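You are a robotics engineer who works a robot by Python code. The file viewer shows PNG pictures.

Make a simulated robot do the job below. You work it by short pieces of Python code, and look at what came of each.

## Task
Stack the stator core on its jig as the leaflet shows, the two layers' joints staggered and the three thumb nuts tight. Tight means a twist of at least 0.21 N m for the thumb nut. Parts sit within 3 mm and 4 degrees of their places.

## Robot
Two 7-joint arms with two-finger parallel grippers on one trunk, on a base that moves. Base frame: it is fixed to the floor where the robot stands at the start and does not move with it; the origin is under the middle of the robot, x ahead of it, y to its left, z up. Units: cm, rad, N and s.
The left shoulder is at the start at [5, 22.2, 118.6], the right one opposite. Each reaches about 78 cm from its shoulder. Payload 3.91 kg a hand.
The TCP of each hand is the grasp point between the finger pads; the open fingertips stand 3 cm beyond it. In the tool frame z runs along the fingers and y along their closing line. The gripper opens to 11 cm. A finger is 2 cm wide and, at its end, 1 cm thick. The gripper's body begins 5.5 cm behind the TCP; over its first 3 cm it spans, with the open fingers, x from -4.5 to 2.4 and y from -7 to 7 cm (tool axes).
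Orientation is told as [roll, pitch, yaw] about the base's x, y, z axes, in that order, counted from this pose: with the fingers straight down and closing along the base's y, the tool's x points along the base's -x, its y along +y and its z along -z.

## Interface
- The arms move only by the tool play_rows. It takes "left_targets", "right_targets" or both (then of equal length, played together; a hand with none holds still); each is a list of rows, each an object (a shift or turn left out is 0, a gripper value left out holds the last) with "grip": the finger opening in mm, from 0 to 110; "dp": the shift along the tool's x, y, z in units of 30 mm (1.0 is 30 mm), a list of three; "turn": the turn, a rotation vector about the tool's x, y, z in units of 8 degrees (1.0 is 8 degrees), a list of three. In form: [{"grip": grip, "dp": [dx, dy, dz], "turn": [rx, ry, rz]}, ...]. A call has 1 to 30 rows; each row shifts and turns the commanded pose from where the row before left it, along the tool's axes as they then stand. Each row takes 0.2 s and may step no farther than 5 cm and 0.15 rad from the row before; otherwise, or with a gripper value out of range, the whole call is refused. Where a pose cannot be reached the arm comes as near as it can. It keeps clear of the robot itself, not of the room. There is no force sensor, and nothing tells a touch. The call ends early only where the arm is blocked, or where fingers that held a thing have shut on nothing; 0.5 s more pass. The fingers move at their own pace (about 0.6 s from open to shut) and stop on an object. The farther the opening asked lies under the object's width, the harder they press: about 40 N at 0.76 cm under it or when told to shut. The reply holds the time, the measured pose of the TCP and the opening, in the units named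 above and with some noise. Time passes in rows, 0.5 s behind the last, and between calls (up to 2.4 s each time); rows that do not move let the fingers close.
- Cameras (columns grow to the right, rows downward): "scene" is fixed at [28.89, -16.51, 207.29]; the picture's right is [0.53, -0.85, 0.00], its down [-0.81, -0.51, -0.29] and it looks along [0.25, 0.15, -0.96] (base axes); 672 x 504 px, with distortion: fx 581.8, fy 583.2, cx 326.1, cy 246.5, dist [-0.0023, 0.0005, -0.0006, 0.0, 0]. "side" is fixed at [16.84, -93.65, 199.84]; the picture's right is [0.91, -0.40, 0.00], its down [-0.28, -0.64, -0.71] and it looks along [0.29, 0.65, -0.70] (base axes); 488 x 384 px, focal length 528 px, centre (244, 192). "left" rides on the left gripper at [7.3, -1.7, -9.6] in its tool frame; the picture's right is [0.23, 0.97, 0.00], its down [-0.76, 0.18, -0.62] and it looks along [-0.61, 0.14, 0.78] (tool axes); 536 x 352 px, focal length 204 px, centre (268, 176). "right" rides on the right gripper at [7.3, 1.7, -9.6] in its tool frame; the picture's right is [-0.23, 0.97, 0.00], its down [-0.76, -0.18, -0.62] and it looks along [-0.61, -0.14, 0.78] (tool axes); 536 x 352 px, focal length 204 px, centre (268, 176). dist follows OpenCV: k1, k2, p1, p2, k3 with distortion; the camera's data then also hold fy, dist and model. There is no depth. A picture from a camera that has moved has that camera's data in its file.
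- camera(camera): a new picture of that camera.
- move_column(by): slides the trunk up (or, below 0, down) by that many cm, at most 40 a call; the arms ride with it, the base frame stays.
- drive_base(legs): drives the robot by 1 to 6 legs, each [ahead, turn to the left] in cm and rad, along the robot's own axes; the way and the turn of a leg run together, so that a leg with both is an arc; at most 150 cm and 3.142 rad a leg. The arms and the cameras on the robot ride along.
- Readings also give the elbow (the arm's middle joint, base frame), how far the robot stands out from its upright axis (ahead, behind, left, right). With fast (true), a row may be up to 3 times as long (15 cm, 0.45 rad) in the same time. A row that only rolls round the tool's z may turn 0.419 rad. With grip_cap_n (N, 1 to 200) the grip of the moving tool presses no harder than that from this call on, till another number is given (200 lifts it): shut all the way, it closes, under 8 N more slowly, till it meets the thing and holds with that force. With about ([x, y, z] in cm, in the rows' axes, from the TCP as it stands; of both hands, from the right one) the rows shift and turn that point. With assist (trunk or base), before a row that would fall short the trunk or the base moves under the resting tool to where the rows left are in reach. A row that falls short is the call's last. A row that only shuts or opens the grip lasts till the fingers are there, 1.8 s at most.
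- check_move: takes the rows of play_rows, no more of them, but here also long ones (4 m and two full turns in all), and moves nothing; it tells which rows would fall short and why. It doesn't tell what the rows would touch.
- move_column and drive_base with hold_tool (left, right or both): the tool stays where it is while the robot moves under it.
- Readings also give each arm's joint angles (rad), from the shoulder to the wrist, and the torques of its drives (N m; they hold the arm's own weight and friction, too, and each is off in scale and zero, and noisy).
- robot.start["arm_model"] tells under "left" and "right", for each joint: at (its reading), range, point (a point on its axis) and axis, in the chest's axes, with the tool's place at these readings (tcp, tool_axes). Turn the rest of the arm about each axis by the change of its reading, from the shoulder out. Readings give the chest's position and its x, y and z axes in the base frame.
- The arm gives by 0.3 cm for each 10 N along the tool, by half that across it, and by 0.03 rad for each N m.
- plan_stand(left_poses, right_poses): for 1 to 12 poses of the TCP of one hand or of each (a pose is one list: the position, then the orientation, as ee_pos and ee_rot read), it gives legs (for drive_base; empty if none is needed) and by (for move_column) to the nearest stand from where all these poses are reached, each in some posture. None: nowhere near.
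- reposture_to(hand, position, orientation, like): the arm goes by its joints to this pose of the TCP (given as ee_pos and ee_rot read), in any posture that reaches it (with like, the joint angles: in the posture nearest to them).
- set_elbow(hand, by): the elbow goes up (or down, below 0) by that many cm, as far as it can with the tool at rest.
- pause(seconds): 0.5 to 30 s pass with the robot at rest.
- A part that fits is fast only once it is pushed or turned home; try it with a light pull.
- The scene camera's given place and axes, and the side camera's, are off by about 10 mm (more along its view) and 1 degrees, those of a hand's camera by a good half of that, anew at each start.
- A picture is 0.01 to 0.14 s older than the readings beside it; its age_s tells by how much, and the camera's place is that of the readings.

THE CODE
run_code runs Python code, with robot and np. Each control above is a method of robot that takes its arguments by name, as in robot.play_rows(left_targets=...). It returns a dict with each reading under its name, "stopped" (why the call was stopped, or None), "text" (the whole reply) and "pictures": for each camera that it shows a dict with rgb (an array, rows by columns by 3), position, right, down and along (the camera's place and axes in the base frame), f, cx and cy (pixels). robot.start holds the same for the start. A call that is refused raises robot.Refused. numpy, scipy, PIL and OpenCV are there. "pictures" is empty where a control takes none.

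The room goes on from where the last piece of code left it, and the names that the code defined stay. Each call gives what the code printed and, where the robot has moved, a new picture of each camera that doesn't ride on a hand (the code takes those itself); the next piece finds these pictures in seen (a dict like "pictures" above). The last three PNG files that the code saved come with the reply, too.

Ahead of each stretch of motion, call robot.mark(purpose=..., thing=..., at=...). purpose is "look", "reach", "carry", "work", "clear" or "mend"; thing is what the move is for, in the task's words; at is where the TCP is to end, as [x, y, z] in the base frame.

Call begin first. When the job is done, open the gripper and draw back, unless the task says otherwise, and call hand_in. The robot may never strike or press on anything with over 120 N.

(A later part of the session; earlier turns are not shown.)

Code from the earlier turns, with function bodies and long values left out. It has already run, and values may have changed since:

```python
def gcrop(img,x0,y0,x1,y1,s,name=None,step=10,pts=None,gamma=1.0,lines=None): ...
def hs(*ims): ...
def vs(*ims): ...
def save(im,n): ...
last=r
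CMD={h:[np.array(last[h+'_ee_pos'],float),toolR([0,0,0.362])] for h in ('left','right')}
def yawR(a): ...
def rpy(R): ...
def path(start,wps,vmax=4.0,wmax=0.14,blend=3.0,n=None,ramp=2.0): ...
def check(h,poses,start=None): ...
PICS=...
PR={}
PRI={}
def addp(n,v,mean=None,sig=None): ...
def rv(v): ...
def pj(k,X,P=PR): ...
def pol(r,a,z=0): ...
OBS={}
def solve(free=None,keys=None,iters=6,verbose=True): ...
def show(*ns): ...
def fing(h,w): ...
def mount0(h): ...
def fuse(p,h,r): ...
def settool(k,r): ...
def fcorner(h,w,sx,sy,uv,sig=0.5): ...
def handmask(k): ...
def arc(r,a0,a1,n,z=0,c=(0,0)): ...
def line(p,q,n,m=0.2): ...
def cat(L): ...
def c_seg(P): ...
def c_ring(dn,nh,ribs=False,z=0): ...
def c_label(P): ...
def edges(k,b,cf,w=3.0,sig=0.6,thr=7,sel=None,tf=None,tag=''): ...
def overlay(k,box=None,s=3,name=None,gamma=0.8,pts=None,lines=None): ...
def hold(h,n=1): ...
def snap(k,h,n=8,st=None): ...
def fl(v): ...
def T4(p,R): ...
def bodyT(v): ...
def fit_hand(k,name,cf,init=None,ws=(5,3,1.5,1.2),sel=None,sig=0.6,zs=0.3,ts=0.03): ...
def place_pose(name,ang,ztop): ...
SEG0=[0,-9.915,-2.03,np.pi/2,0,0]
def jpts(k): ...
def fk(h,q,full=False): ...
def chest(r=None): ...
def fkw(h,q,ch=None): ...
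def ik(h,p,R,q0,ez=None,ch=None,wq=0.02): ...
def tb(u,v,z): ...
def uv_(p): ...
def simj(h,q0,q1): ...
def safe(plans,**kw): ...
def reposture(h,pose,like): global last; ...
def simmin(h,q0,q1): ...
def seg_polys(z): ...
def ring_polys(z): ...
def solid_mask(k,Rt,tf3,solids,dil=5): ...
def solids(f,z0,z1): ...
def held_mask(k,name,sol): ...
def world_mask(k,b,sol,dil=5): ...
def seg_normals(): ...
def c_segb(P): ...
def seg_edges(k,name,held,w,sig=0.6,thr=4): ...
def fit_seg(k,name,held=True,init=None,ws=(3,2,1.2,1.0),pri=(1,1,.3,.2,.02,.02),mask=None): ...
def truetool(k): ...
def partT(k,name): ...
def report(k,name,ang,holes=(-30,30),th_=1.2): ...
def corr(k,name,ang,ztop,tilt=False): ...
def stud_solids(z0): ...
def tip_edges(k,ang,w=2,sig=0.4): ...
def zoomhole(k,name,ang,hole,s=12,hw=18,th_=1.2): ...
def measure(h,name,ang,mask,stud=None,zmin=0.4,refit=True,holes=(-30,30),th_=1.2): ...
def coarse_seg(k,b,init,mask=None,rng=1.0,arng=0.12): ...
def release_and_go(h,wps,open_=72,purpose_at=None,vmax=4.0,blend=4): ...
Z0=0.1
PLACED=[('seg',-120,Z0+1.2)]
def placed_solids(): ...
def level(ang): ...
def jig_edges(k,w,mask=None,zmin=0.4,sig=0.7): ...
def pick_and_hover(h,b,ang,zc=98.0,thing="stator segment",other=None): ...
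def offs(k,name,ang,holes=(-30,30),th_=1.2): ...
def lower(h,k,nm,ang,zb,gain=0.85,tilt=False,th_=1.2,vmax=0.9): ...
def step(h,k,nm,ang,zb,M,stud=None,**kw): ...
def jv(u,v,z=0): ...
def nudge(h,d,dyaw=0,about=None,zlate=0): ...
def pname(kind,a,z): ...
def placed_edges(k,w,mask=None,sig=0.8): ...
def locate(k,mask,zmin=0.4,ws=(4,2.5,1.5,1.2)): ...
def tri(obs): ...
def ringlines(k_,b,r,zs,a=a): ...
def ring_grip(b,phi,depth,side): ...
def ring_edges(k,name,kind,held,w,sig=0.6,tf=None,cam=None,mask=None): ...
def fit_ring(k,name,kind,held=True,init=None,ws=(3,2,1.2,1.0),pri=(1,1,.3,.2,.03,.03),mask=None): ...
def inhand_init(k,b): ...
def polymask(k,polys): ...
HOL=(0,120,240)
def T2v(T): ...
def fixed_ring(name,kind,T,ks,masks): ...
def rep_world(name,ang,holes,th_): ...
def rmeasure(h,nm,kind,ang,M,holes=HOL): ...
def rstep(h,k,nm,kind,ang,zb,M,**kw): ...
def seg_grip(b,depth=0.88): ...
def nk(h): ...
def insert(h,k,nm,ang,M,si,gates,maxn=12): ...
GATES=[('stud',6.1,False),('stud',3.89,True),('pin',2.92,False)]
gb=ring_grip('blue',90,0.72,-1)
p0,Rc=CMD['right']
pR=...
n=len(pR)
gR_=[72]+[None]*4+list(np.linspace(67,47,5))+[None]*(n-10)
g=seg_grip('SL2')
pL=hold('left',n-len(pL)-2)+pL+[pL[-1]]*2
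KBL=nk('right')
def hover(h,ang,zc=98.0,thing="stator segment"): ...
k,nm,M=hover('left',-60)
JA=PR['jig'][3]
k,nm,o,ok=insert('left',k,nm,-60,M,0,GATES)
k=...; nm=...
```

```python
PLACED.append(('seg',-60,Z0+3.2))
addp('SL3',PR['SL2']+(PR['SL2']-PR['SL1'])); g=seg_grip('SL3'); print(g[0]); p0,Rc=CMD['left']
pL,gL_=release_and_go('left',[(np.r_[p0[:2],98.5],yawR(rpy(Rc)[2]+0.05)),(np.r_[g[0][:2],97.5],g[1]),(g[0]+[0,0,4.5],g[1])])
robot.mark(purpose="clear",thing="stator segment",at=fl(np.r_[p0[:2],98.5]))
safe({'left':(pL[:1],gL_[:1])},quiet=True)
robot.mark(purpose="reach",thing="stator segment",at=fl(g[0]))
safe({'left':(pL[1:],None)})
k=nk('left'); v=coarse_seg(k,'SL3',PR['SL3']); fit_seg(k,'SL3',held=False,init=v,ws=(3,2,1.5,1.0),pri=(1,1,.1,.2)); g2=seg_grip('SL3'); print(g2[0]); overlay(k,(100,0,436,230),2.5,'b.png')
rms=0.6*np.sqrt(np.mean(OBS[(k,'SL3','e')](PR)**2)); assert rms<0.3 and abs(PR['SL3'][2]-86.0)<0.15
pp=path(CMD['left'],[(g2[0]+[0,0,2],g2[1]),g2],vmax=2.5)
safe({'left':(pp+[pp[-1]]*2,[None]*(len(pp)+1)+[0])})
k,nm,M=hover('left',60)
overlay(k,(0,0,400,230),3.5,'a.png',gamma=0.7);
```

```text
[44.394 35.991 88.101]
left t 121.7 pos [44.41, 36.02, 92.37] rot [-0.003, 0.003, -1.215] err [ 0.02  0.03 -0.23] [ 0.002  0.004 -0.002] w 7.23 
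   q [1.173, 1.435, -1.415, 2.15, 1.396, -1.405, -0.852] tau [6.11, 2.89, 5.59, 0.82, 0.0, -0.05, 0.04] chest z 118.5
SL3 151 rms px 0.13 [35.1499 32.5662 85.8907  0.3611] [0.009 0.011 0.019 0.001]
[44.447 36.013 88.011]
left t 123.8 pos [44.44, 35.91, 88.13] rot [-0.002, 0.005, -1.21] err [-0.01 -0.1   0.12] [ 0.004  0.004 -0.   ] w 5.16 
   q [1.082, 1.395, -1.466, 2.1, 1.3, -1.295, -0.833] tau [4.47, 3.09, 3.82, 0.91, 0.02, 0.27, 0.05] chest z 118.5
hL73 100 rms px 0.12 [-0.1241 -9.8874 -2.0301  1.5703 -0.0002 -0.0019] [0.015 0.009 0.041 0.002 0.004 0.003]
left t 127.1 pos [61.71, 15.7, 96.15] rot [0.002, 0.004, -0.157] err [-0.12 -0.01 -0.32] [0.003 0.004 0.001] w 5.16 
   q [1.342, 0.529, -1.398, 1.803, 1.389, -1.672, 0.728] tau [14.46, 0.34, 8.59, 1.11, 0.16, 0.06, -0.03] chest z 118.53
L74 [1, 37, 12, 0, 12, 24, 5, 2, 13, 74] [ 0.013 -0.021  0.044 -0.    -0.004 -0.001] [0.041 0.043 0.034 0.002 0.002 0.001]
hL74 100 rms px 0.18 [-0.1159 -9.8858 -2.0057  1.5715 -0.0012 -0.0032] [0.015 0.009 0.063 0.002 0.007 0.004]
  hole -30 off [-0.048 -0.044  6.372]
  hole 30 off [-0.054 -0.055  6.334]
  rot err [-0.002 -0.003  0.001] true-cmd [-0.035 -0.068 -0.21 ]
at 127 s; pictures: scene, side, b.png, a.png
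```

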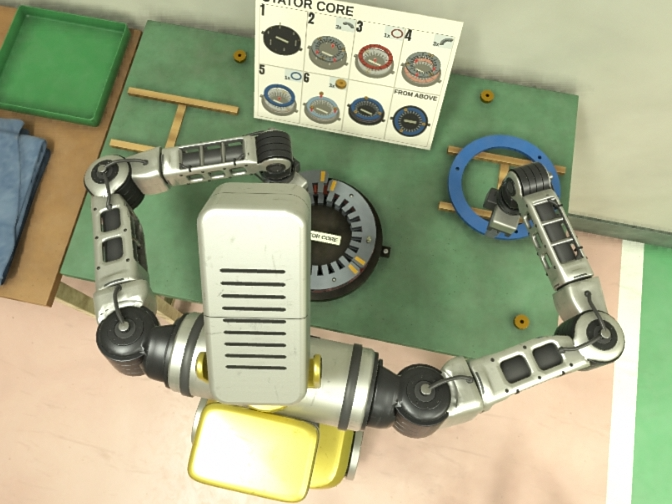

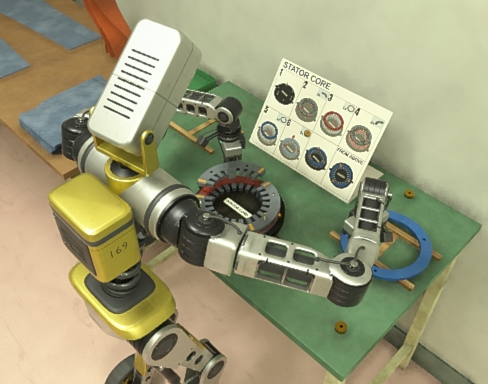

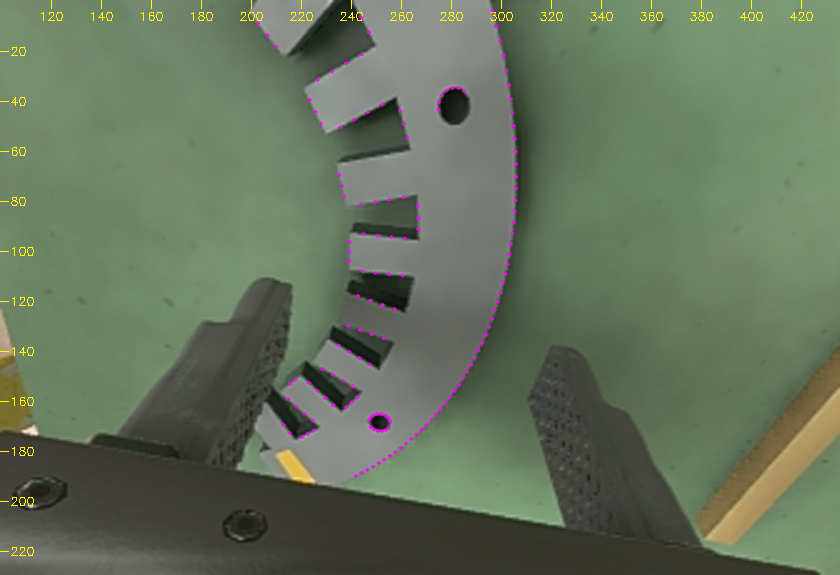

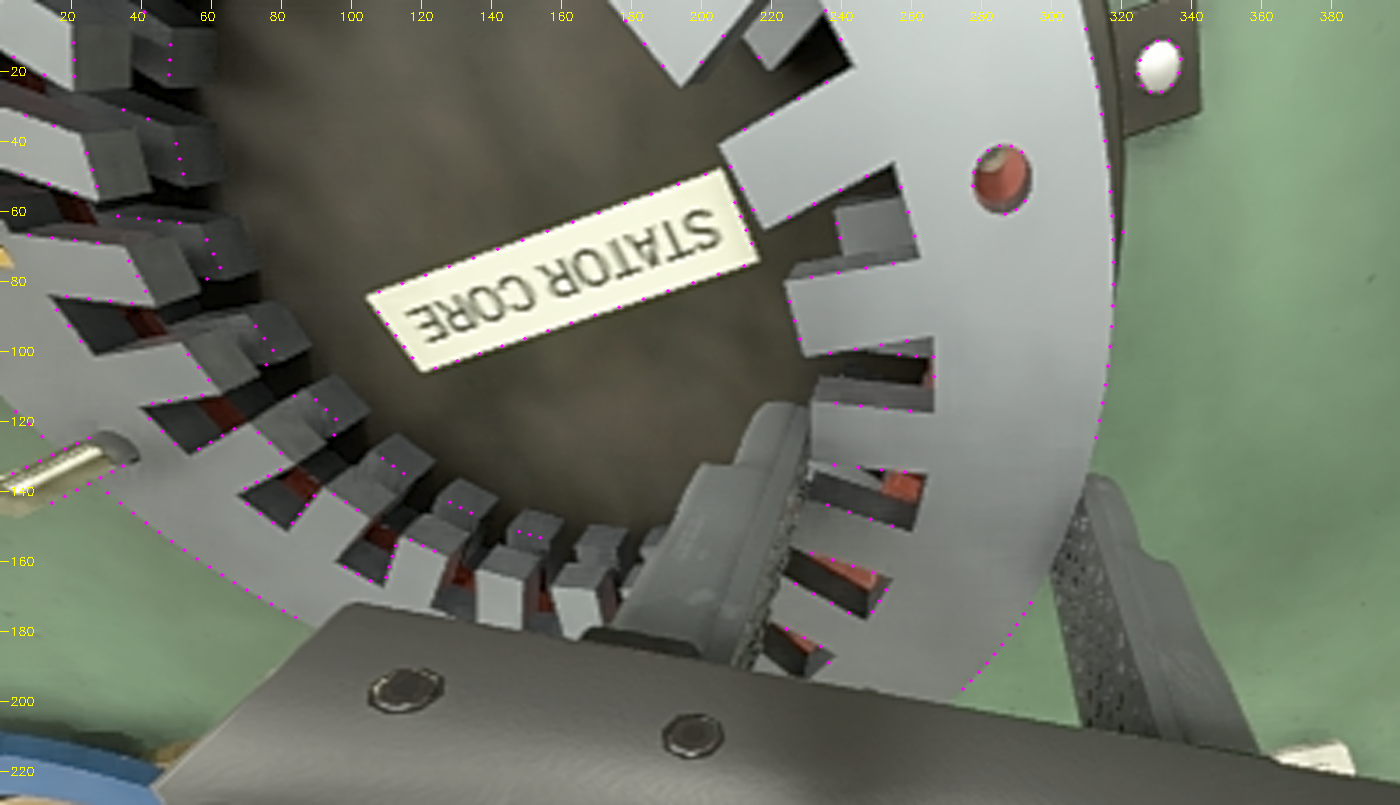

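```python
solve(iters=2); locate(k,M,ws=(1.2,)); show(*[n for n in PR if n[0]=='P']); report(k,nm,60)
k,nm,o,ok=insert('left',k,nm,60,M,0,[('stud',6.1,False),('stud',3.89,True),('both',3.3,False),('pin',2.92,False)])
if ok: k,nm,_,o=step('left',k,nm,60,2.1-0.2,M,None,gain=0.5)
overlay(k,(0,0,400,230),3.5,'a.png',gamma=0.7);
```

```text
cost 1461.6 n 21334 it 1
L74 [1, 37, 12, 0, 12, 21, 5, 1, 13, 74] [ 0.067 -0.032  0.042  0.    -0.001 -0.001] [0.041 0.043 0.033 0.002 0.002 0.001]
Pseg-120_13 [-0.0166  0.0402  1.297  -2.0924] +- [0.006 0.004 0.012 0.001]
Pseg120_13 [-0.0424  0.0231  1.305   2.0945] +- [0.006 0.004 0.012 0.001]
Pseg0_13 [-0.0202 -0.0262  1.2903  0.0003] +- [0.008 0.006 0.013 0.001]
Pseg180_32 [-0.0507 -0.0069  3.2937  3.1428] +- [0.014 0.014 0.017 0.002]
Pseg-60_33 [ 0.0409  0.0199  3.268  -1.0461] +- [0.022 0.03  0.031 0.002]
  hole -30 off [-0.032 -0.045  6.344]
  hole 30 off [-0.043 -0.064  6.339]
  rot err [-0.    -0.     0.002] true-cmd [-0.014 -0.066 -0.231]
> cross 6.1
left t 128.1 pos [61.94, 15.75, 95.76] rot [-0.002, 0.0, -0.163] err [ 0.09 -0.01 -0.23] [-0.002  0.    -0.003] w 5.16 
   q [1.346, 0.532, -1.419, 1.798, 1.389, -1.649, 0.721] tau [14.66, -0.1, 8.67, 0.92, -0.03, -0.08, 0.08] chest z 118.51
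L75 [2, 38, 11, 0, 12, 21, 5, 5, 10, 72] [-0.039 -0.033  0.051  0.    -0.     0.002] [0.04  0.041 0.032 0.002 0.002 0.001]
hL75 100 rms px 0.16 [-0.1048 -9.8891 -1.9863  1.572  -0.0028 -0.0044] [0.015 0.009 0.063 0.002 0.007 0.004]
  hole -30 off [ 0.102 -0.031  5.951]
  hole 30 off [ 0.107 -0.023  5.913]
  rot err [-0.005 -0.001 -0.001] true-cmd [ 0.09  -0.038 -0.157]
  -> 5.859999999999999 OK
> approach 3.89
left t 129.5 pos [61.88, 15.88, 93.82] rot [-0.001, 0.002, -0.161] err [ 0.11  0.13 -0.23] [-0.001  0.002 -0.002] w 5.16 
   q [1.311, 0.534, -1.438, 1.791, 1.351, -1.618, 0.716] tau [14.42, 0.34, 8.32, 1.38, 0.11, 0.07, -0.01] chest z 118.51
L76 [4, 38, 1, 0, 12, 20, 1, 2, 0, 52] [-0.07  -0.104  0.076  0.001  0.     0.002] [0.038 0.038 0.031 0.002 0.002 0.001]
hL76 100 rms px 0.15 [-0.1079 -9.891  -1.9906  1.5716 -0.0028 -0.002 ] [0.015 0.009 0.062 0.002 0.007 0.004]
  hole -30 off [0.008 0.056 3.987]
  hole 30 off [0.002 0.046 3.993]
  rot err [-0.002  0.002  0.001] true-cmd [ 0.055  0.005 -0.154]
  -> 3.99 OK
> cross 3.89
left t 130.1 pos [61.87, 15.79, 93.74] rot [0.002, -0.003, -0.156] err [0.1  0.07 0.03] [ 0.002 -0.003  0.004] w 5.16 
   q [1.307, 0.532, -1.44, 1.791, 1.346, -1.613, 0.717] tau [13.04, 0.33, 7.51, 1.93, 0.32, 0.01, 0.03] chest z 118.51
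L77 [5, 38, 1, 0, 12, 22, 1, 2, 0, 51] [ 0.023 -0.043  0.024  0.001  0.001 -0.   ] [0.037 0.037 0.03  0.002 0.002 0.001]
hL77 99 rms px 0.12 [-0.1009 -9.8891 -1.9919  1.5726 -0.0027 -0.0061] [0.015 0.009 0.062 0.002 0.007 0.004]
  hole -30 off [ 0.078 -0.015  3.904]
  hole 30 off [ 0.067 -0.036  3.816]
  rot err [-0.005 -0.006  0.002] true-cmd [ 0.119 -0.016  0.057]
  -> 3.6500000000000004 BLOCKED
> sweep
left t 130.9 pos [61.69, 15.73, 93.47] rot [-0.001, 0.002, -0.16] err [ 0.02  0.03 -0.19] [-0.001  0.002 -0.   ] w 5.16 
   q [1.304, 0.534, -1.442, 1.792, 1.346, -1.613, 0.716] tau [14.25, -0.21, 8.24, 1.51, 0.31, -0.28, 0.08] chest z 118.5
L78 [6, 38, 1, 0, 12, 18, 1, 3, 0, 49] [ 0.025 -0.027  0.071  0.    -0.002  0.001] [0.037 0.037 0.03  0.002 0.002 0.001]
hL78 99 rms px 0.15 [-0.0741 -9.8903 -2.0385  1.5761  0.0019 -0.0208] [0.015 0.009 0.064 0.002 0.007 0.004]
  hole -30 off [-0.019  0.036  3.746]
  hole 30 off [-0.04  -0.005  3.525]
  rot err [-0.008 -0.018  0.004] true-cmd [ 0.116  0.006 -0.115]
> cross 3.3
left t 131.8 pos [61.85, 15.8, 92.93] rot [-0.002, 0.009, -0.158] err [ 0.12  0.1  -0.15] [-0.001 -0.003  0.004] w 5.16 
   q [1.295, 0.527, -1.447, 1.777, 1.342, -1.607, 0.709] tau [14.7, -0.57, 8.69, 1.56, 0.15, 0.06, -0.02] chest z 118.51
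L79 [6, 38, 0, 0, 12, 22, 1, 2, 0, 46] [-0.052 -0.129  0.177 -0.    -0.     0.001] [0.036 0.036 0.029 0.002 0.002 0.001]
hL79 98 rms px 0.13 [-0.0777 -9.8944 -2.0492  1.5754  0.0023 -0.0186] [0.015 0.009 0.064 0.002 0.007 0.004]
  hole -30 off [-0.022 -0.036  3.246]
  hole 30 off [-0.045 -0.076  3.143]
  rot err [-0.005 -0.008  0.004] true-cmd [ 0.106 -0.05   0.028]
  -> 3.0599999999999996 OK
> sweep
left t 132.3 pos [61.86, 15.82, 92.91] rot [-0.003, 0.008, -0.16] err [ 0.12  0.03 -0.12] [-0.002 -0.004  0.002] w 5.16 
   q [1.295, 0.531, -1.447, 1.778, 1.342, -1.606, 0.707] tau [14.56, 0.29, 8.75, 1.8, 0.26, -0.16, 0.02] chest z 118.51
L80 [6, 38, 0, 0, 12, 19, 1, 2, 0, 46] [-0.025 -0.12   0.028  0.     0.     0.   ] [0.037 0.036 0.03  0.002 0.002 0.001]
hL80 100 rms px 0.14 [-0.0784 -9.8951 -2.0546  1.5753  0.003  -0.0187] [0.015 0.009 0.063 0.002 0.007 0.004]
  hole -30 off [-0.013 -0.005  3.112]
  hole 30 off [-0.031 -0.038  3.006]
  rot err [-0.004 -0.009  0.004] true-cmd [ 0.087 -0.108 -0.059]
> cross 2.92
left t 133.1 pos [61.86, 15.76, 92.69] rot [-0.006, 0.015, -0.163] err [ 0.09 -0.05  0.04] [-0.005 -0.002  0.001] w 5.16 
   q [1.288, 0.529, -1.449, 1.768, 1.342, -1.6, 0.696] tau [14.44, 1.21, 8.18, 1.15, 0.06, -0.49, 0.1] chest z 118.51
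L81 [6, 38, 0, 0, 12, 14, 2, 2, 0, 43] [ 0.002 -0.031 -0.019  0.001 -0.     0.001] [0.036 0.036 0.029 0.002 0.002 0.001]
hL81 100 rms px 0.13 [-0.0763 -9.8961 -2.0629  1.5754  0.0042 -0.0192] [0.015 0.009 0.063 0.002 0.007 0.004]
  hole -30 off [0.016 0.059 2.765]
  hole 30 off [0.01  0.049 2.726]
  rot err [-0.002 -0.003  0.001] true-cmd [ 0.088 -0.035  0.004]
  -> 2.6799999999999997 OK
left t 134.0 pos [61.88, 15.78, 92.05] rot [-0.004, 0.017, -0.163] err [ 0.11 -0.    0.24] [-0.002 -0.     0.002] w 5.16 
   q [1.278, 0.524, -1.456, 1.759, 1.33, -1.595, 0.695] tau [10.67, -0.37, 5.78, 1.29, 0.42, 0.17, -0.05] chest z 118.53
L82 [6, 38, 0, 0, 11, 13, 4, 0, 0, 37] [-0.024 -0.016 -0.006  0.001  0.     0.002] [0.035 0.034 0.028 0.002 0.002 0.001]
hL82 101 rms px 0.13 [-0.0655 -9.8927 -2.06    1.5764  0.0042 -0.0136] [0.015 0.009 0.063 0.002 0.007 0.004]
  hole -30 off [0.012 0.075 2.106]
  hole 30 off [-0.002  0.05   2.149]
  rot err [0.003 0.003 0.003] true-cmd [ 0.082 -0.014  0.228]
  -> 1.9000000000000001 BLOCKED
at 134 s; pictures: scene, side, a.png
```

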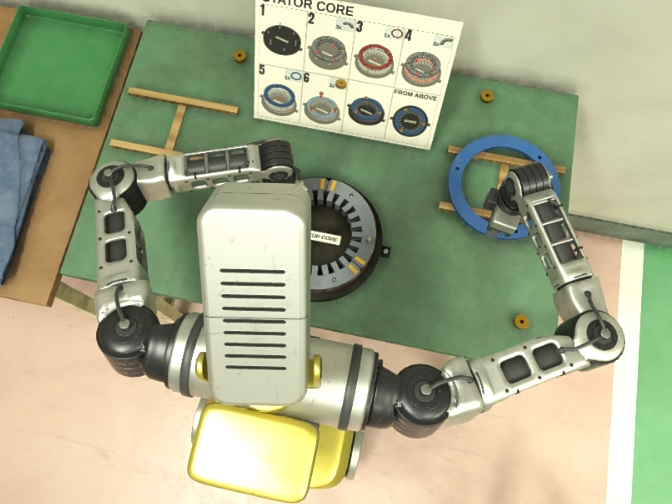

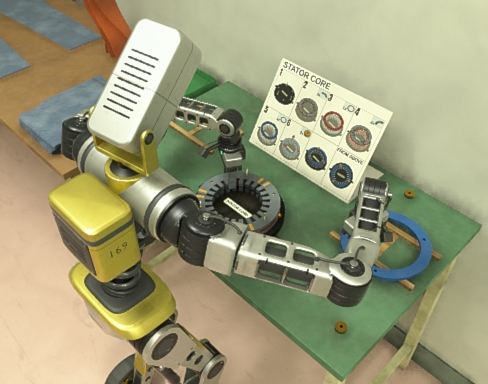

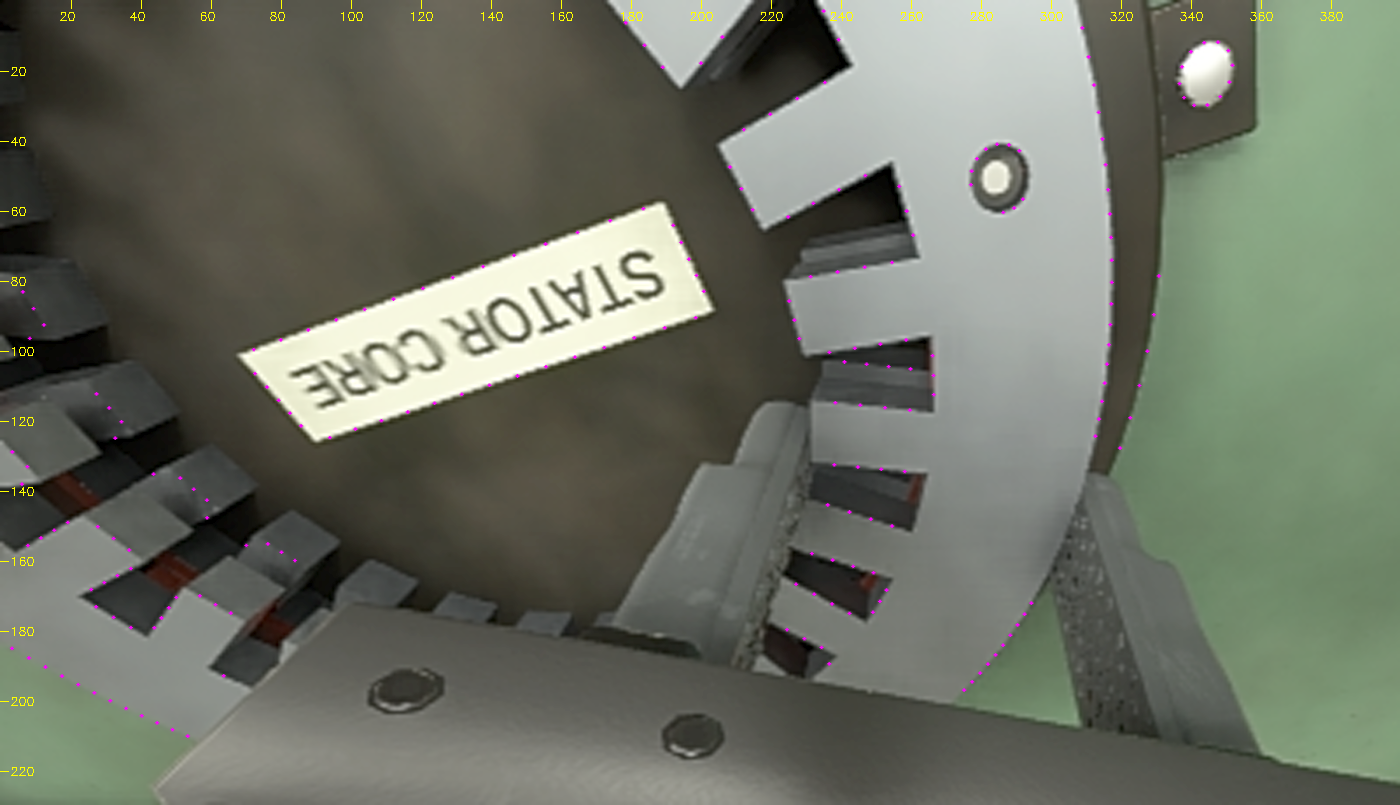

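```python
PLACED.append(('seg',60,Z0+3.2))
p0,Rc=CMD['left']; parkL=(tb(-6,27,104),yawR(JA-0.05))
pL,gL_=release_and_go('left',[(np.r_[p0[:2],98.5],yawR(rpy(Rc)[2])),parkL]); n=len(pL)
gL_=[72]+[None]*4+list(np.linspace(68,58,3))+[None]*(n-8)
gb=ring_grip('blue',90,0.74,-1); gb=(gb[0]+[0,-0.03,0],gb[1])
pR=path(CMD['right'],[gb],vmax=2.0); pR=hold('right',n-len(pR)-2)+pR+[pR[-1]]*2
robot.mark(purpose="clear",thing="stator segment",at=fl(parkL[0]))
safe({'left':(pL[:1],gL_[:1])},quiet=True)
robot.mark(purpose="reach",thing="blue clamping ring",at=fl(gb[0]))
r=safe({'left':(pL[1:],gL_[1:]),'right':(pR[1:]+[pR[-1]],[None]*(n-1)+[0])})
assert 2.8<r['right_grip_width']<3.05
k=nk('right'); nm='h'+k; print(inhand_init(k,'blue')); fit_ring(k,nm,'blue',True,inhand_init(k,'blue'),ws=(4,3,2,1.2))
JA=PR['jig'][3]; JC=PR['jig'][:2].copy(); ZJ=PR['jig'][2]
hv=place_pose(nm,150,ZJ+6.7+1.0); print(uv_(hv[0]),np.degrees(rpy(hv[1])[2]-JA))
p0,Rc=CMD['right']
robot.mark(purpose="carry",thing="blue clamping ring",at=fl(hv[0]-[0,0,3.4]))
safe({'right':(path(CMD['right'],[(p0+[0,0,3.0],Rc)],vmax=1.5,ramp=1.5),None)})
k=nk('right'); fit_ring(k,'h'+k,'blue',True,PR[nm],ws=(5,3,2,1.2)); nm='h'+k
overlay(k,(0,0,400,260),3,'a.png',gamma=0.8)
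kl=nk('left'); locate(kl,None); overlay(kl,(0,0,300,200),4,'b.png');
```

```text
left t 137.8 pos [45.0, 29.04, 104.07] rot [-0.004, -0.001, 0.318] err [ 0.09 -0.    0.07] [-0.003 -0.002  0.003] w 5.86 
   q [1.381, 1.312, -1.183, 2.33, 1.676, -1.747, 0.97] tau [6.31, 0.99, 5.14, -0.46, 0.11, -0.04, 0.05] chest z 118.55
right t 137.8 pos [81.79, -24.89, 89.43] rot [-0.003, -0.001, 1.763] err [ 0.05  0.01 -0.05] [ 0.002 -0.003  0.002] w 2.95 
   q [1.223, 1.072, -1.426, 1.55, 1.408, -1.403, -0.92] tau [10.39, 2.74, 6.75, 0.49, -0.01, -0.05, 0.04] chest z 118.55
[ -0.084 -10.984  -2.251  -0.003   0.      0.   ]
hR83 (105, 50) rms px 0.11 [ -0.0659 -11.0054  -2.2566  -0.0016   0.0015   0.0012] [0.0076 0.0155 0.0242 0.0016 0.0019 0.0022]
[-5.544 -9.511 96.631] 150.09391650406124
right t 139.1 pos [81.92, -24.84, 92.35] rot [0.008, -0.004, 1.762] err [ 0.18  0.06 -0.13] [0.002 0.009 0.001] w 2.95 
   q [1.271, 1.086, -1.395, 1.573, 1.438, -1.485, -0.918] tau [13.75, 2.65, 8.47, 0.62, -0.47, 0.46, 0.11] chest z 118.55
hR84 (103, 54) rms px 0.14 [ -0.0105 -11.0127  -2.3945   0.0045   0.0141  -0.0058] [0.0074 0.017  0.0252 0.0016 0.0019 0.0021]
L85 [0, 32, 7, 0, 12, 0, 0, 13, 47, 60, 119] [-0.051 -0.18  -0.129  0.003 -0.002 -0.001] [0.038 0.047 0.059 0.002 0.001 0.001]
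at 139 s; pictures: scene, side, a.png, b.png
```

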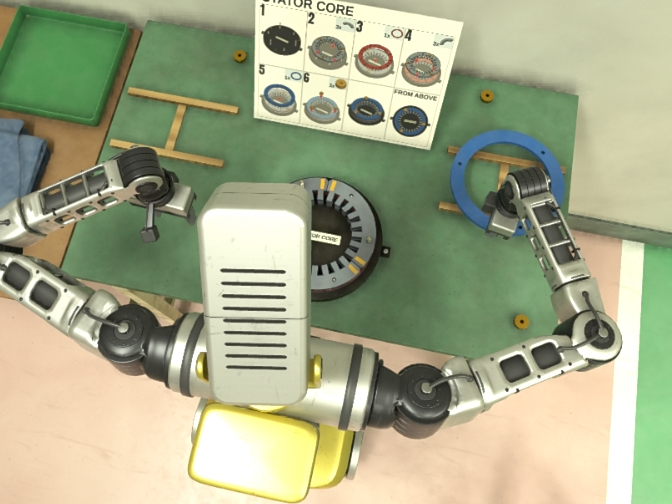

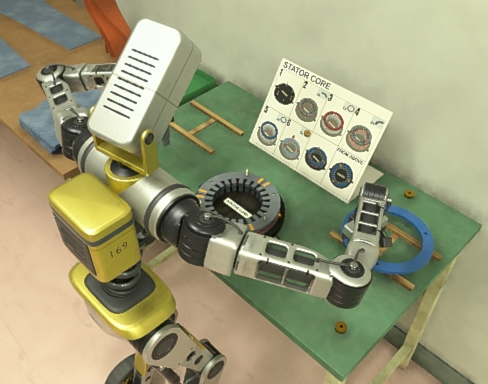

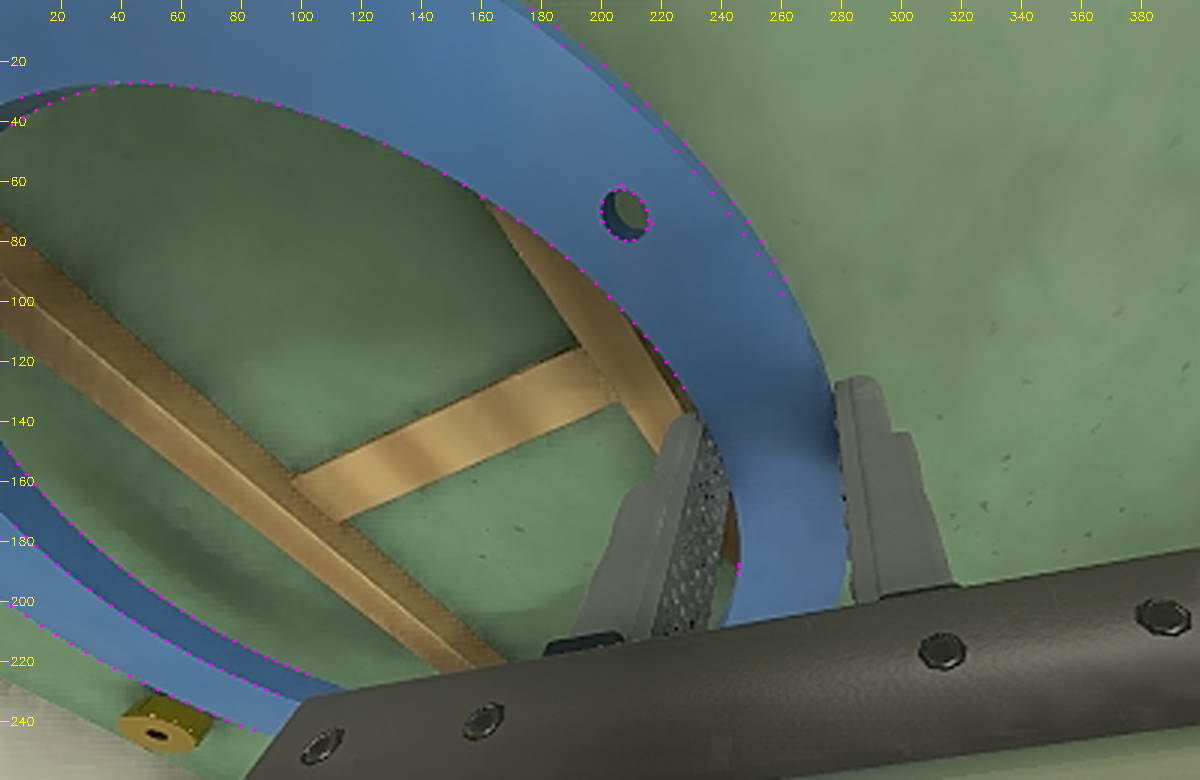

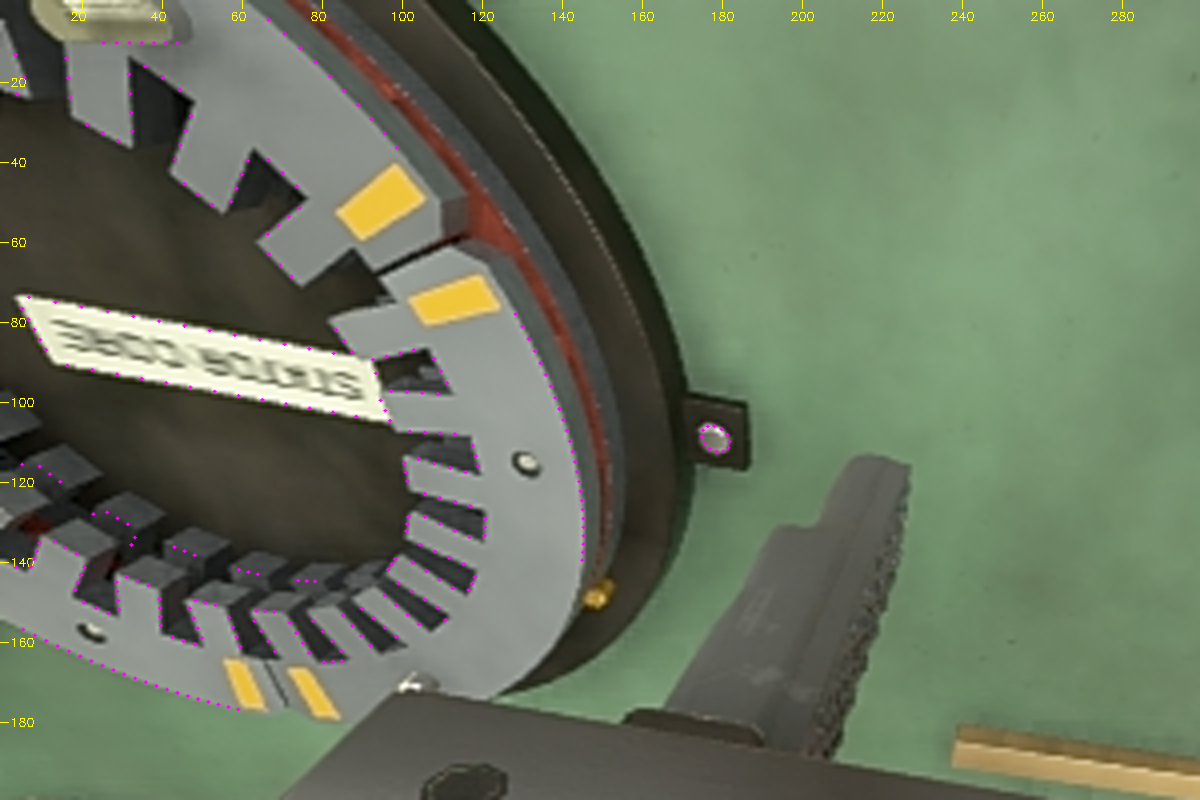

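```python
M=PICS[k]['xmask'].copy()
hv=place_pose(nm,150,ZJ+6.75+1.0)
sag=CMD['right'][1].T@np.array([0.0,0.009,0]); hv=(hv[0],hv[1]@rv(-sag))
p0,Rc=CMD['right']
rest=[(np.r_[p0[:2],98.5]+jv(-3,0),Rc),(np.r_[hv[0][:2],98.5],hv[1]),hv]
pp=path(CMD['right'],rest,vmax=3.0,wmax=0.10,blend=4,ramp=3); print(len(pp),check('right',pp+[(hv[0]-[0,0,3.6],hv[1])]))
safe({'right':(pp,None)})
k,nm,o=rmeasure('right',nm,'blue',150,M); nm='h'+k; M=PICS[k]['xmask'].copy(); BT=PR['bth'][0]
solve(iters=2); locate(k,M,ws=(1.2,)); show(*[n for n in PR if n[0]=='P']); report(k,nm,150,HOL,BT)
overlay(k,(0,0,400,260),3,'a.png',gamma=0.8)
addp('wblue',T2v(partT(k,nm)))
kl=nk('left'); PR['n_'+kl][:]=0; Mw=world_mask(kl,'wblue',solids(ring_polys,0,-1),9); locate(kl,Mw)
fit_ring(kl,'wblue','blue',False,PR['wblue'],ws=(3,2,1.2)); rep_world('wblue',150,HOL,BT); overlay(kl,(0,0,300,220),4,'b.png');
```

```text
18 every row is in reach
right t 143.1 pos [58.34, -5.01, 96.64] rot [-0.022, 0.012, 2.978] err [ 0.   -0.07 -0.04] [-0.002 -0.004 -0.001] w 2.95 
   q [1.358, 0.628, -1.47, 2.236, 1.4, -1.644, -1.025] tau [11.46, 0.61, 8.01, 1.06, -0.3, 0.62, 0.07] chest z 118.5
R86 [4, 38, 9, 0, 10, 0, 14, 18, 4, 37, 143] [-0.018  0.086 -0.061 -0.    -0.001 -0.   ] [0.042 0.028 0.035 0.001 0.002 0.001]
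hR86 (105, 57) rms px 0.13 [ -0.0026 -11.0178  -2.4423   0.0062   0.0161  -0.0086] [0.007  0.0166 0.0252 0.0016 0.0019 0.0021]
  hole 0 off [0.024 0.011 6.636]
  hole 120 off [0.014 0.006 6.688]
  hole 240 off [0.023 0.    6.828]
  rot err [ 0.003 -0.01  -0.001] true-cmd [-0.016 -0.006 -0.112]
cost 1580.8 n 24211 it 1
R86 [4, 38, 9, 0, 10, 0, 15, 19, 4, 39, 143] [-0.017  0.063 -0.044  0.    -0.001 -0.   ] [0.041 0.027 0.035 0.001 0.002 0.001]
Pseg-120_13 [-0.0167  0.0397  1.2974 -2.0924] +- [0.005 0.004 0.011 0.001]
Pseg120_13 [-0.0431  0.0232  1.3042  2.0944] +- [0.006 0.004 0.012 0.001]
Pseg0_13 [-0.0228 -0.0275  1.2918  0.0005] +- [0.008 0.006 0.013 0.001]
Pseg180_32 [-0.0462 -0.01    3.2987  3.1427] +- [0.01  0.011 0.014 0.001]
Pseg-60_33 [ 0.0643  0.0225  3.2739 -1.0479] +- [0.011 0.014 0.015 0.001]
Pseg60_33 [0.0195 0.0416 3.2961 1.0476] +- [0.016 0.016 0.018 0.002]
  hole 0 off [ 0.002 -0.015  6.646]
  hole 120 off [ 0.026 -0.001  6.668]
  hole 240 off [0.002 0.012 6.78 ]
  rot err [ 0.003 -0.007  0.001] true-cmd [-0.015 -0.019 -0.095]
L87 [0, 23, 0, 0, 12, 0, 0, 18, 10, 54, 47] [-0.035 -0.06  -0.084  0.001 -0.    -0.001] [0.059 0.062 0.092 0.002 0.002 0.002]
wblue (122, 64) rms px 0.7 [60.1429  5.9118 94.4598  2.93    0.0003 -0.0048] [0.1422 0.1197 0.1343 0.1758 0.0037 0.0031]
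  hole 0 [0.28  0.45  6.719]
  hole 120 [-0.608 -0.032  6.782]
  hole 240 [ 0.253 -0.56   6.808]
at 143 s; pictures: scene, side, a.png, b.png
```

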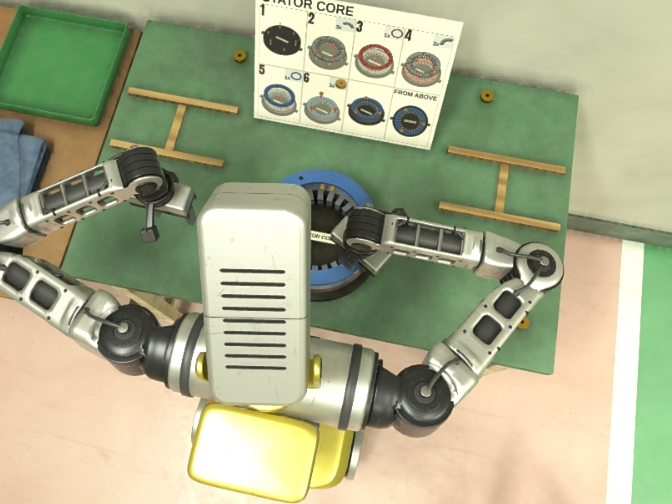

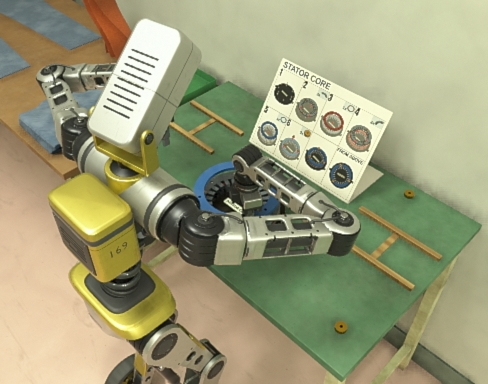

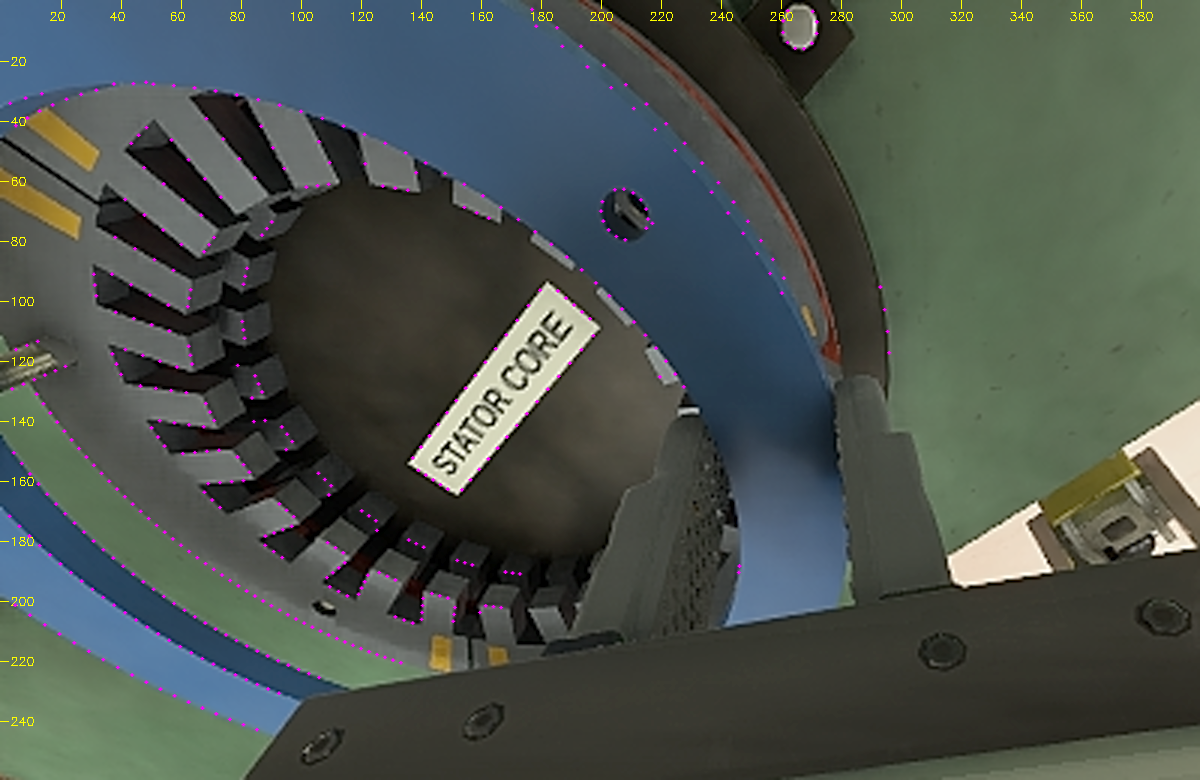

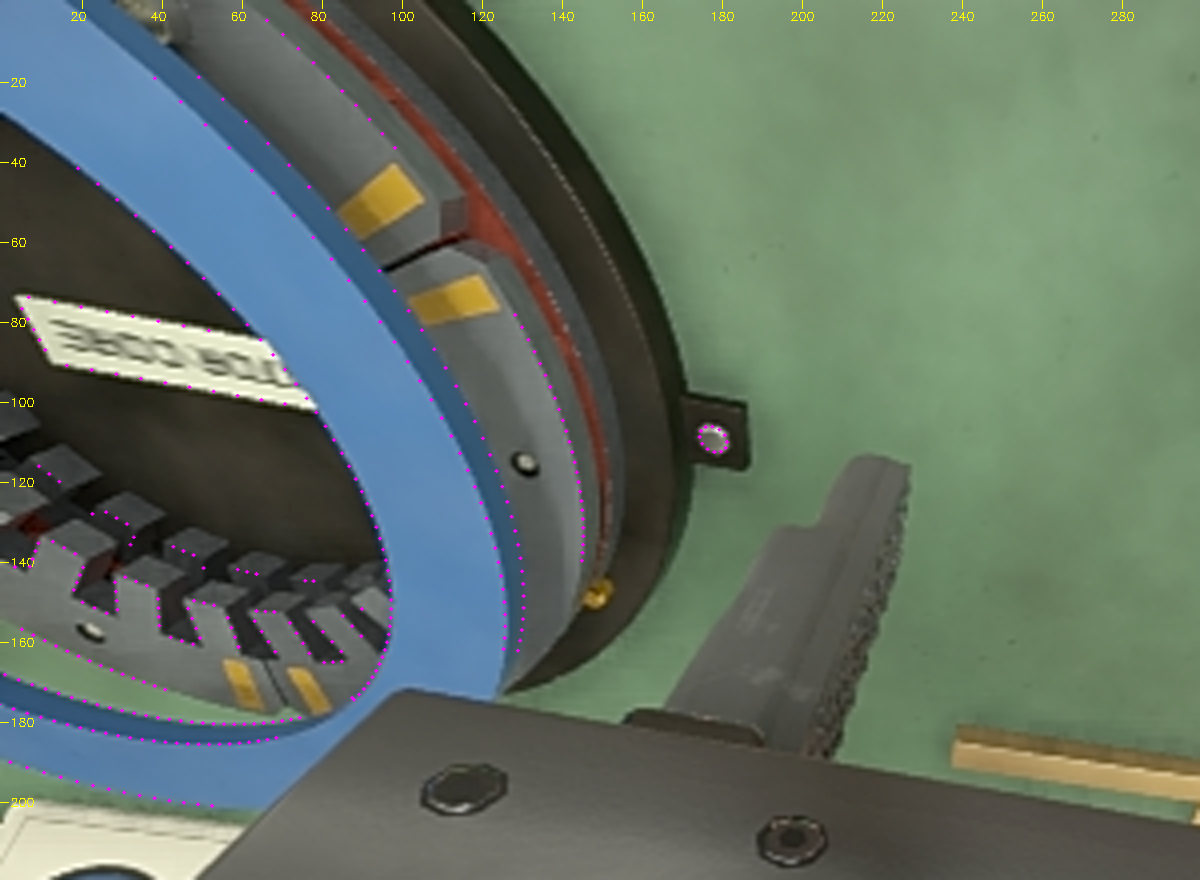

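```python
def dropobs(name):
    for key in [key for key in OBS if isinstance(key,tuple) and len(key)==3 and key[1]==name]: OBS.pop(key)
dropobs('wblue')
def rstep2(h,k,nm,zb,**kw):
    k,nm,o=rstep(h,k,nm,'blue',150,zb,M,**kw); return k,nm,o
k,nm,o=rstep2('right',k,nm,5.8,gain=0.7,tilt=True,vmax=0.4)
if o[:,2].max()<6.0:
    k,nm,o=rstep2('right',k,nm,4.02,gain=0.6,tilt=True,vmax=0.7)
    if o[:,2].max()<4.3: k,nm,o=rstep2('right',k,nm,3.65,gain=0.6,vmax=0.4)
overlay(k,(0,0,400,260),3,'a.png',gamma=0.8);
```

```text
right t 144.2 pos [58.39, -5.02, 95.77] rot [-0.018, 0.007, 2.978] err [ 0.06 -0.1  -0.08] [-0.001 -0.003  0.   ] w 2.95 
   q [1.342, 0.627, -1.484, 2.225, 1.381, -1.635, -1.03] tau [11.26, -0.69, 7.27, 1.62, -0.4, 0.63, 0.13] chest z 118.5
R88 [4, 38, 3, 0, 9, 0, 13, 21, 0, 52, 136] [ 0.011  0.056 -0.035  0.001  0.    -0.   ] [0.039 0.022 0.032 0.001 0.002 0.001]
hR88 (105, 59) rms px 0.11 [ -0.0004 -11.0192  -2.4445   0.0055   0.0162  -0.0084] [0.007  0.0162 0.0246 0.0015 0.0019 0.0021]
  hole 0 off [ 0.014 -0.038  5.822]
  hole 120 off [ 0.037 -0.026  5.768]
  hole 240 off [ 0.014 -0.013  5.807]
  rot err [0.003 0.001 0.001] true-cmd [ 0.033 -0.04  -0.118]
right t 145.7 pos [58.42, -5.02, 94.21] rot [-0.018, 0.007, 2.978] err [ 0.12 -0.11  0.12] [ 0.    -0.002  0.001] w 2.95 
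   q [1.307, 0.628, -1.513, 2.217, 1.328, -1.609, -1.038] tau [11.33, -0.29, 7.6, 1.91, -0.43, 0.56, 0.11] chest z 118.5
R89 [4, 38, 0, 0, 8, 0, 17, 20, 0, 65, 84] [ 0.029  0.03  -0.108  0.     0.001  0.002] [0.032 0.021 0.029 0.001 0.002 0.001]
hR89 (94, 56) rms px 0.13 [ -0.0029 -11.0243  -2.4464   0.0047   0.0167  -0.0086] [0.0071 0.0169 0.0256 0.0026 0.0019 0.0021]
  hole 0 off [ 0.033 -0.08   4.169]
  hole 120 off [ 0.059 -0.065  4.119]
  hole 240 off [ 0.033 -0.049  4.141]
  rot err [0.002 0.002 0.002] true-cmd [ 0.099 -0.083 -0.008]
right t 146.7 pos [58.44, -4.81, 93.45] rot [-0.018, 0.007, 2.976] err [ 0.18  0.07 -0.16] [ 0.    -0.002  0.   ] w 2.95 
   q [1.299, 0.625, -1.522, 2.213, 1.312, -1.602, -1.037] tau [11.19, -0.7, 7.67, 1.69, -0.18, 0.52, 0.0] chest z 118.5
R90 [4, 38, 0, 0, 8, 1, 14, 22, 0, 65, 81] [-0.082 -0.133  0.073  0.002  0.001 -0.002] [0.031 0.02  0.029 0.001 0.002 0.001]
hR90 (93, 56) rms px 0.1 [ -0.0009 -11.024   -2.4475   0.0072   0.017   -0.0084] [0.0076 0.0174 0.0258 0.1999 0.0019 0.0021]
  hole 0 off [-0.038  0.018  3.677]
  hole 120 off [-0.031  0.022  3.624]
  hole 240 off [-0.038  0.026  3.674]
  rot err [0.003 0.    0.   ] true-cmd [ 0.029 -0.061 -0.028]
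at 147 s; pictures: scene, side, a.png
```

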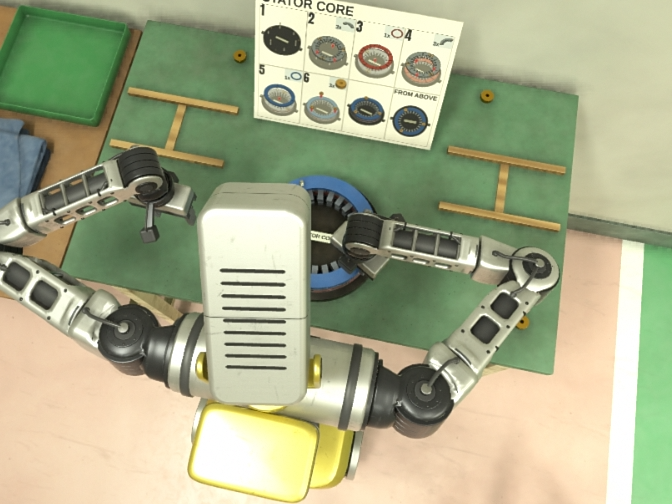

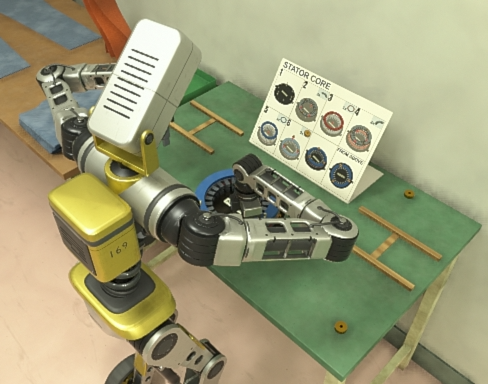

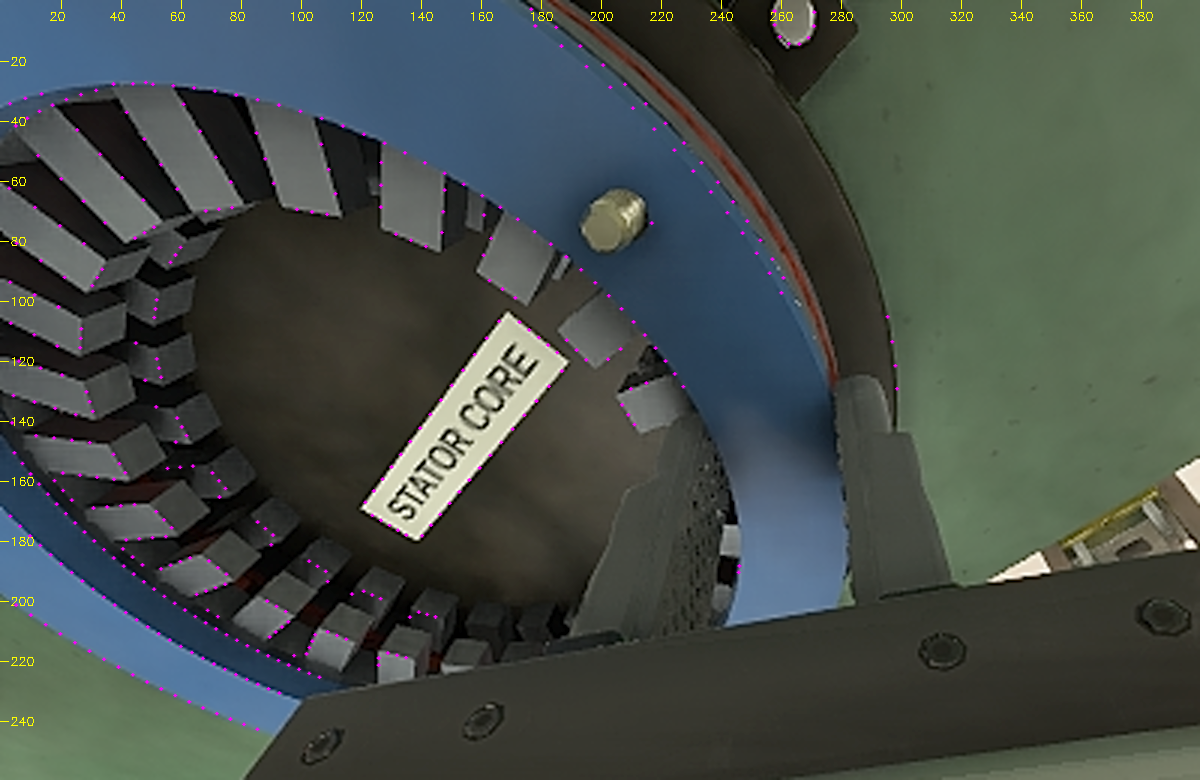

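```python
k,nm,o=rstep2('right',k,nm,3.15,gain=0.5,vmax=0.4)
assert o[:,2].max()<3.55
robot.mark(purpose="clear",thing="blue clamping ring",at=fl(CMD['right'][0]+[0,0,5]))
safe({'right':([(CMD['right'][0]+[0,0,0.25],CMD['right'][1])],[52])})
T=partT(k,nm); k=nk('right'); PLACED.append(('blue',150,Z0+4.2)); locate(k,None); v=T2v(T)
fit_ring(k,'wblue','blue',False,v,ws=(4,3,2,1.2),mask=world_mask(k,'jig',stud_solids(4.3),3),pri=(1,1,.3,.002,.03,.03)); rep_world('wblue',150,HOL,BT)
D=np.arange(0,361,10.)
def nutlines(k_,n,r=1.7,h=1.4): return [pj(k_,PR[n][:3]+pol(r,D,0)),pj(k_,PR[n][:3]+pol(r,D,-h)),pj(k_,PR[n][:3]+pol(.4,D,0))]
def nutview(k_,n,hw=22,s=10,**kw):
    c=pj(k_,PR[n][None,:3])[0].round().astype(int); box=(max(0,c[0]-hw),max(0,c[1]-hw),min(536,c[0]+hw),c[1]+hw)
    return vs(gcrop(PICS[k_]['rgb'],*box,s,gamma=.7),gcrop(PICS[k_]['rgb'],*box,s,gamma=.7,lines=nutlines(k_,n,**kw)))
save(hs(nutview('R1','n3'),nutview(KBL,'n2'),nutview('L2','n1')),'a.png')
```

```text
right t 147.7 pos [58.33, -4.84, 93.25] rot [-0.02, 0.008, 2.976] err [0.06 0.04 0.12] [ 0.002 -0.003  0.   ] w 2.95 
   q [1.292, 0.627, -1.527, 2.211, 1.3, -1.595, -1.038] tau [10.43, -0.71, 7.11, 1.7, -0.1, 0.54, 0.05] chest z 118.5
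R91 [4, 38, 0, 0, 8, 1, 15, 21, 0, 67, 58] [ 0.021 -0.108 -0.041  0.     0.001 -0.001] [0.03  0.02  0.028 0.001 0.002 0.001]
hR91 (93, 55) rms px 0.12 [ -0.0019 -11.0041  -2.4332   0.001    0.017   -0.0076] [0.0526 0.097  0.0937 0.1652 0.0019 0.002 ]
  shifted in hand
  hole 0 off [-0.006  0.054  3.283]
  hole 120 off [-0.104 -0.001  3.252]
  hole 240 off [-0.007 -0.058  3.299]
  rot err [ 0.002 -0.001 -0.006] true-cmd [ 0.006 -0.066  0.056]
right t 148.4 pos [58.29, -4.85, 93.38] rot [-0.02, 0.008, 2.976] err [ 0.02  0.03 -0.  ] [ 0.002 -0.003  0.   ] w 5.14 
   q [1.293, 0.625, -1.525, 2.211, 1.306, -1.599, -1.038] tau [9.53, 0.87, 5.87, 1.68, -0.11, 0.12, 0.06] chest z 118.5
R92 [7, 38, 8, 0, 8, 1, 14, 21, 9, 66, 49] [ 0.034 -0.038 -0.049 -0.001  0.002  0.   ] [0.022 0.02  0.025 0.001 0.001 0.001]
wblue (118, 61) rms px 0.17 [60.1107  5.9653 90.968   2.9783  0.0017  0.0006] [0.0064 0.009  0.0169 0.0017 0.0013 0.002 ]
  hole 0 [-0.015  0.063  3.287]
  hole 120 [-0.093  0.018  3.258]
  hole 240 [-0.015 -0.027  3.288]
at 148 s; pictures: scene, side, a.png
```

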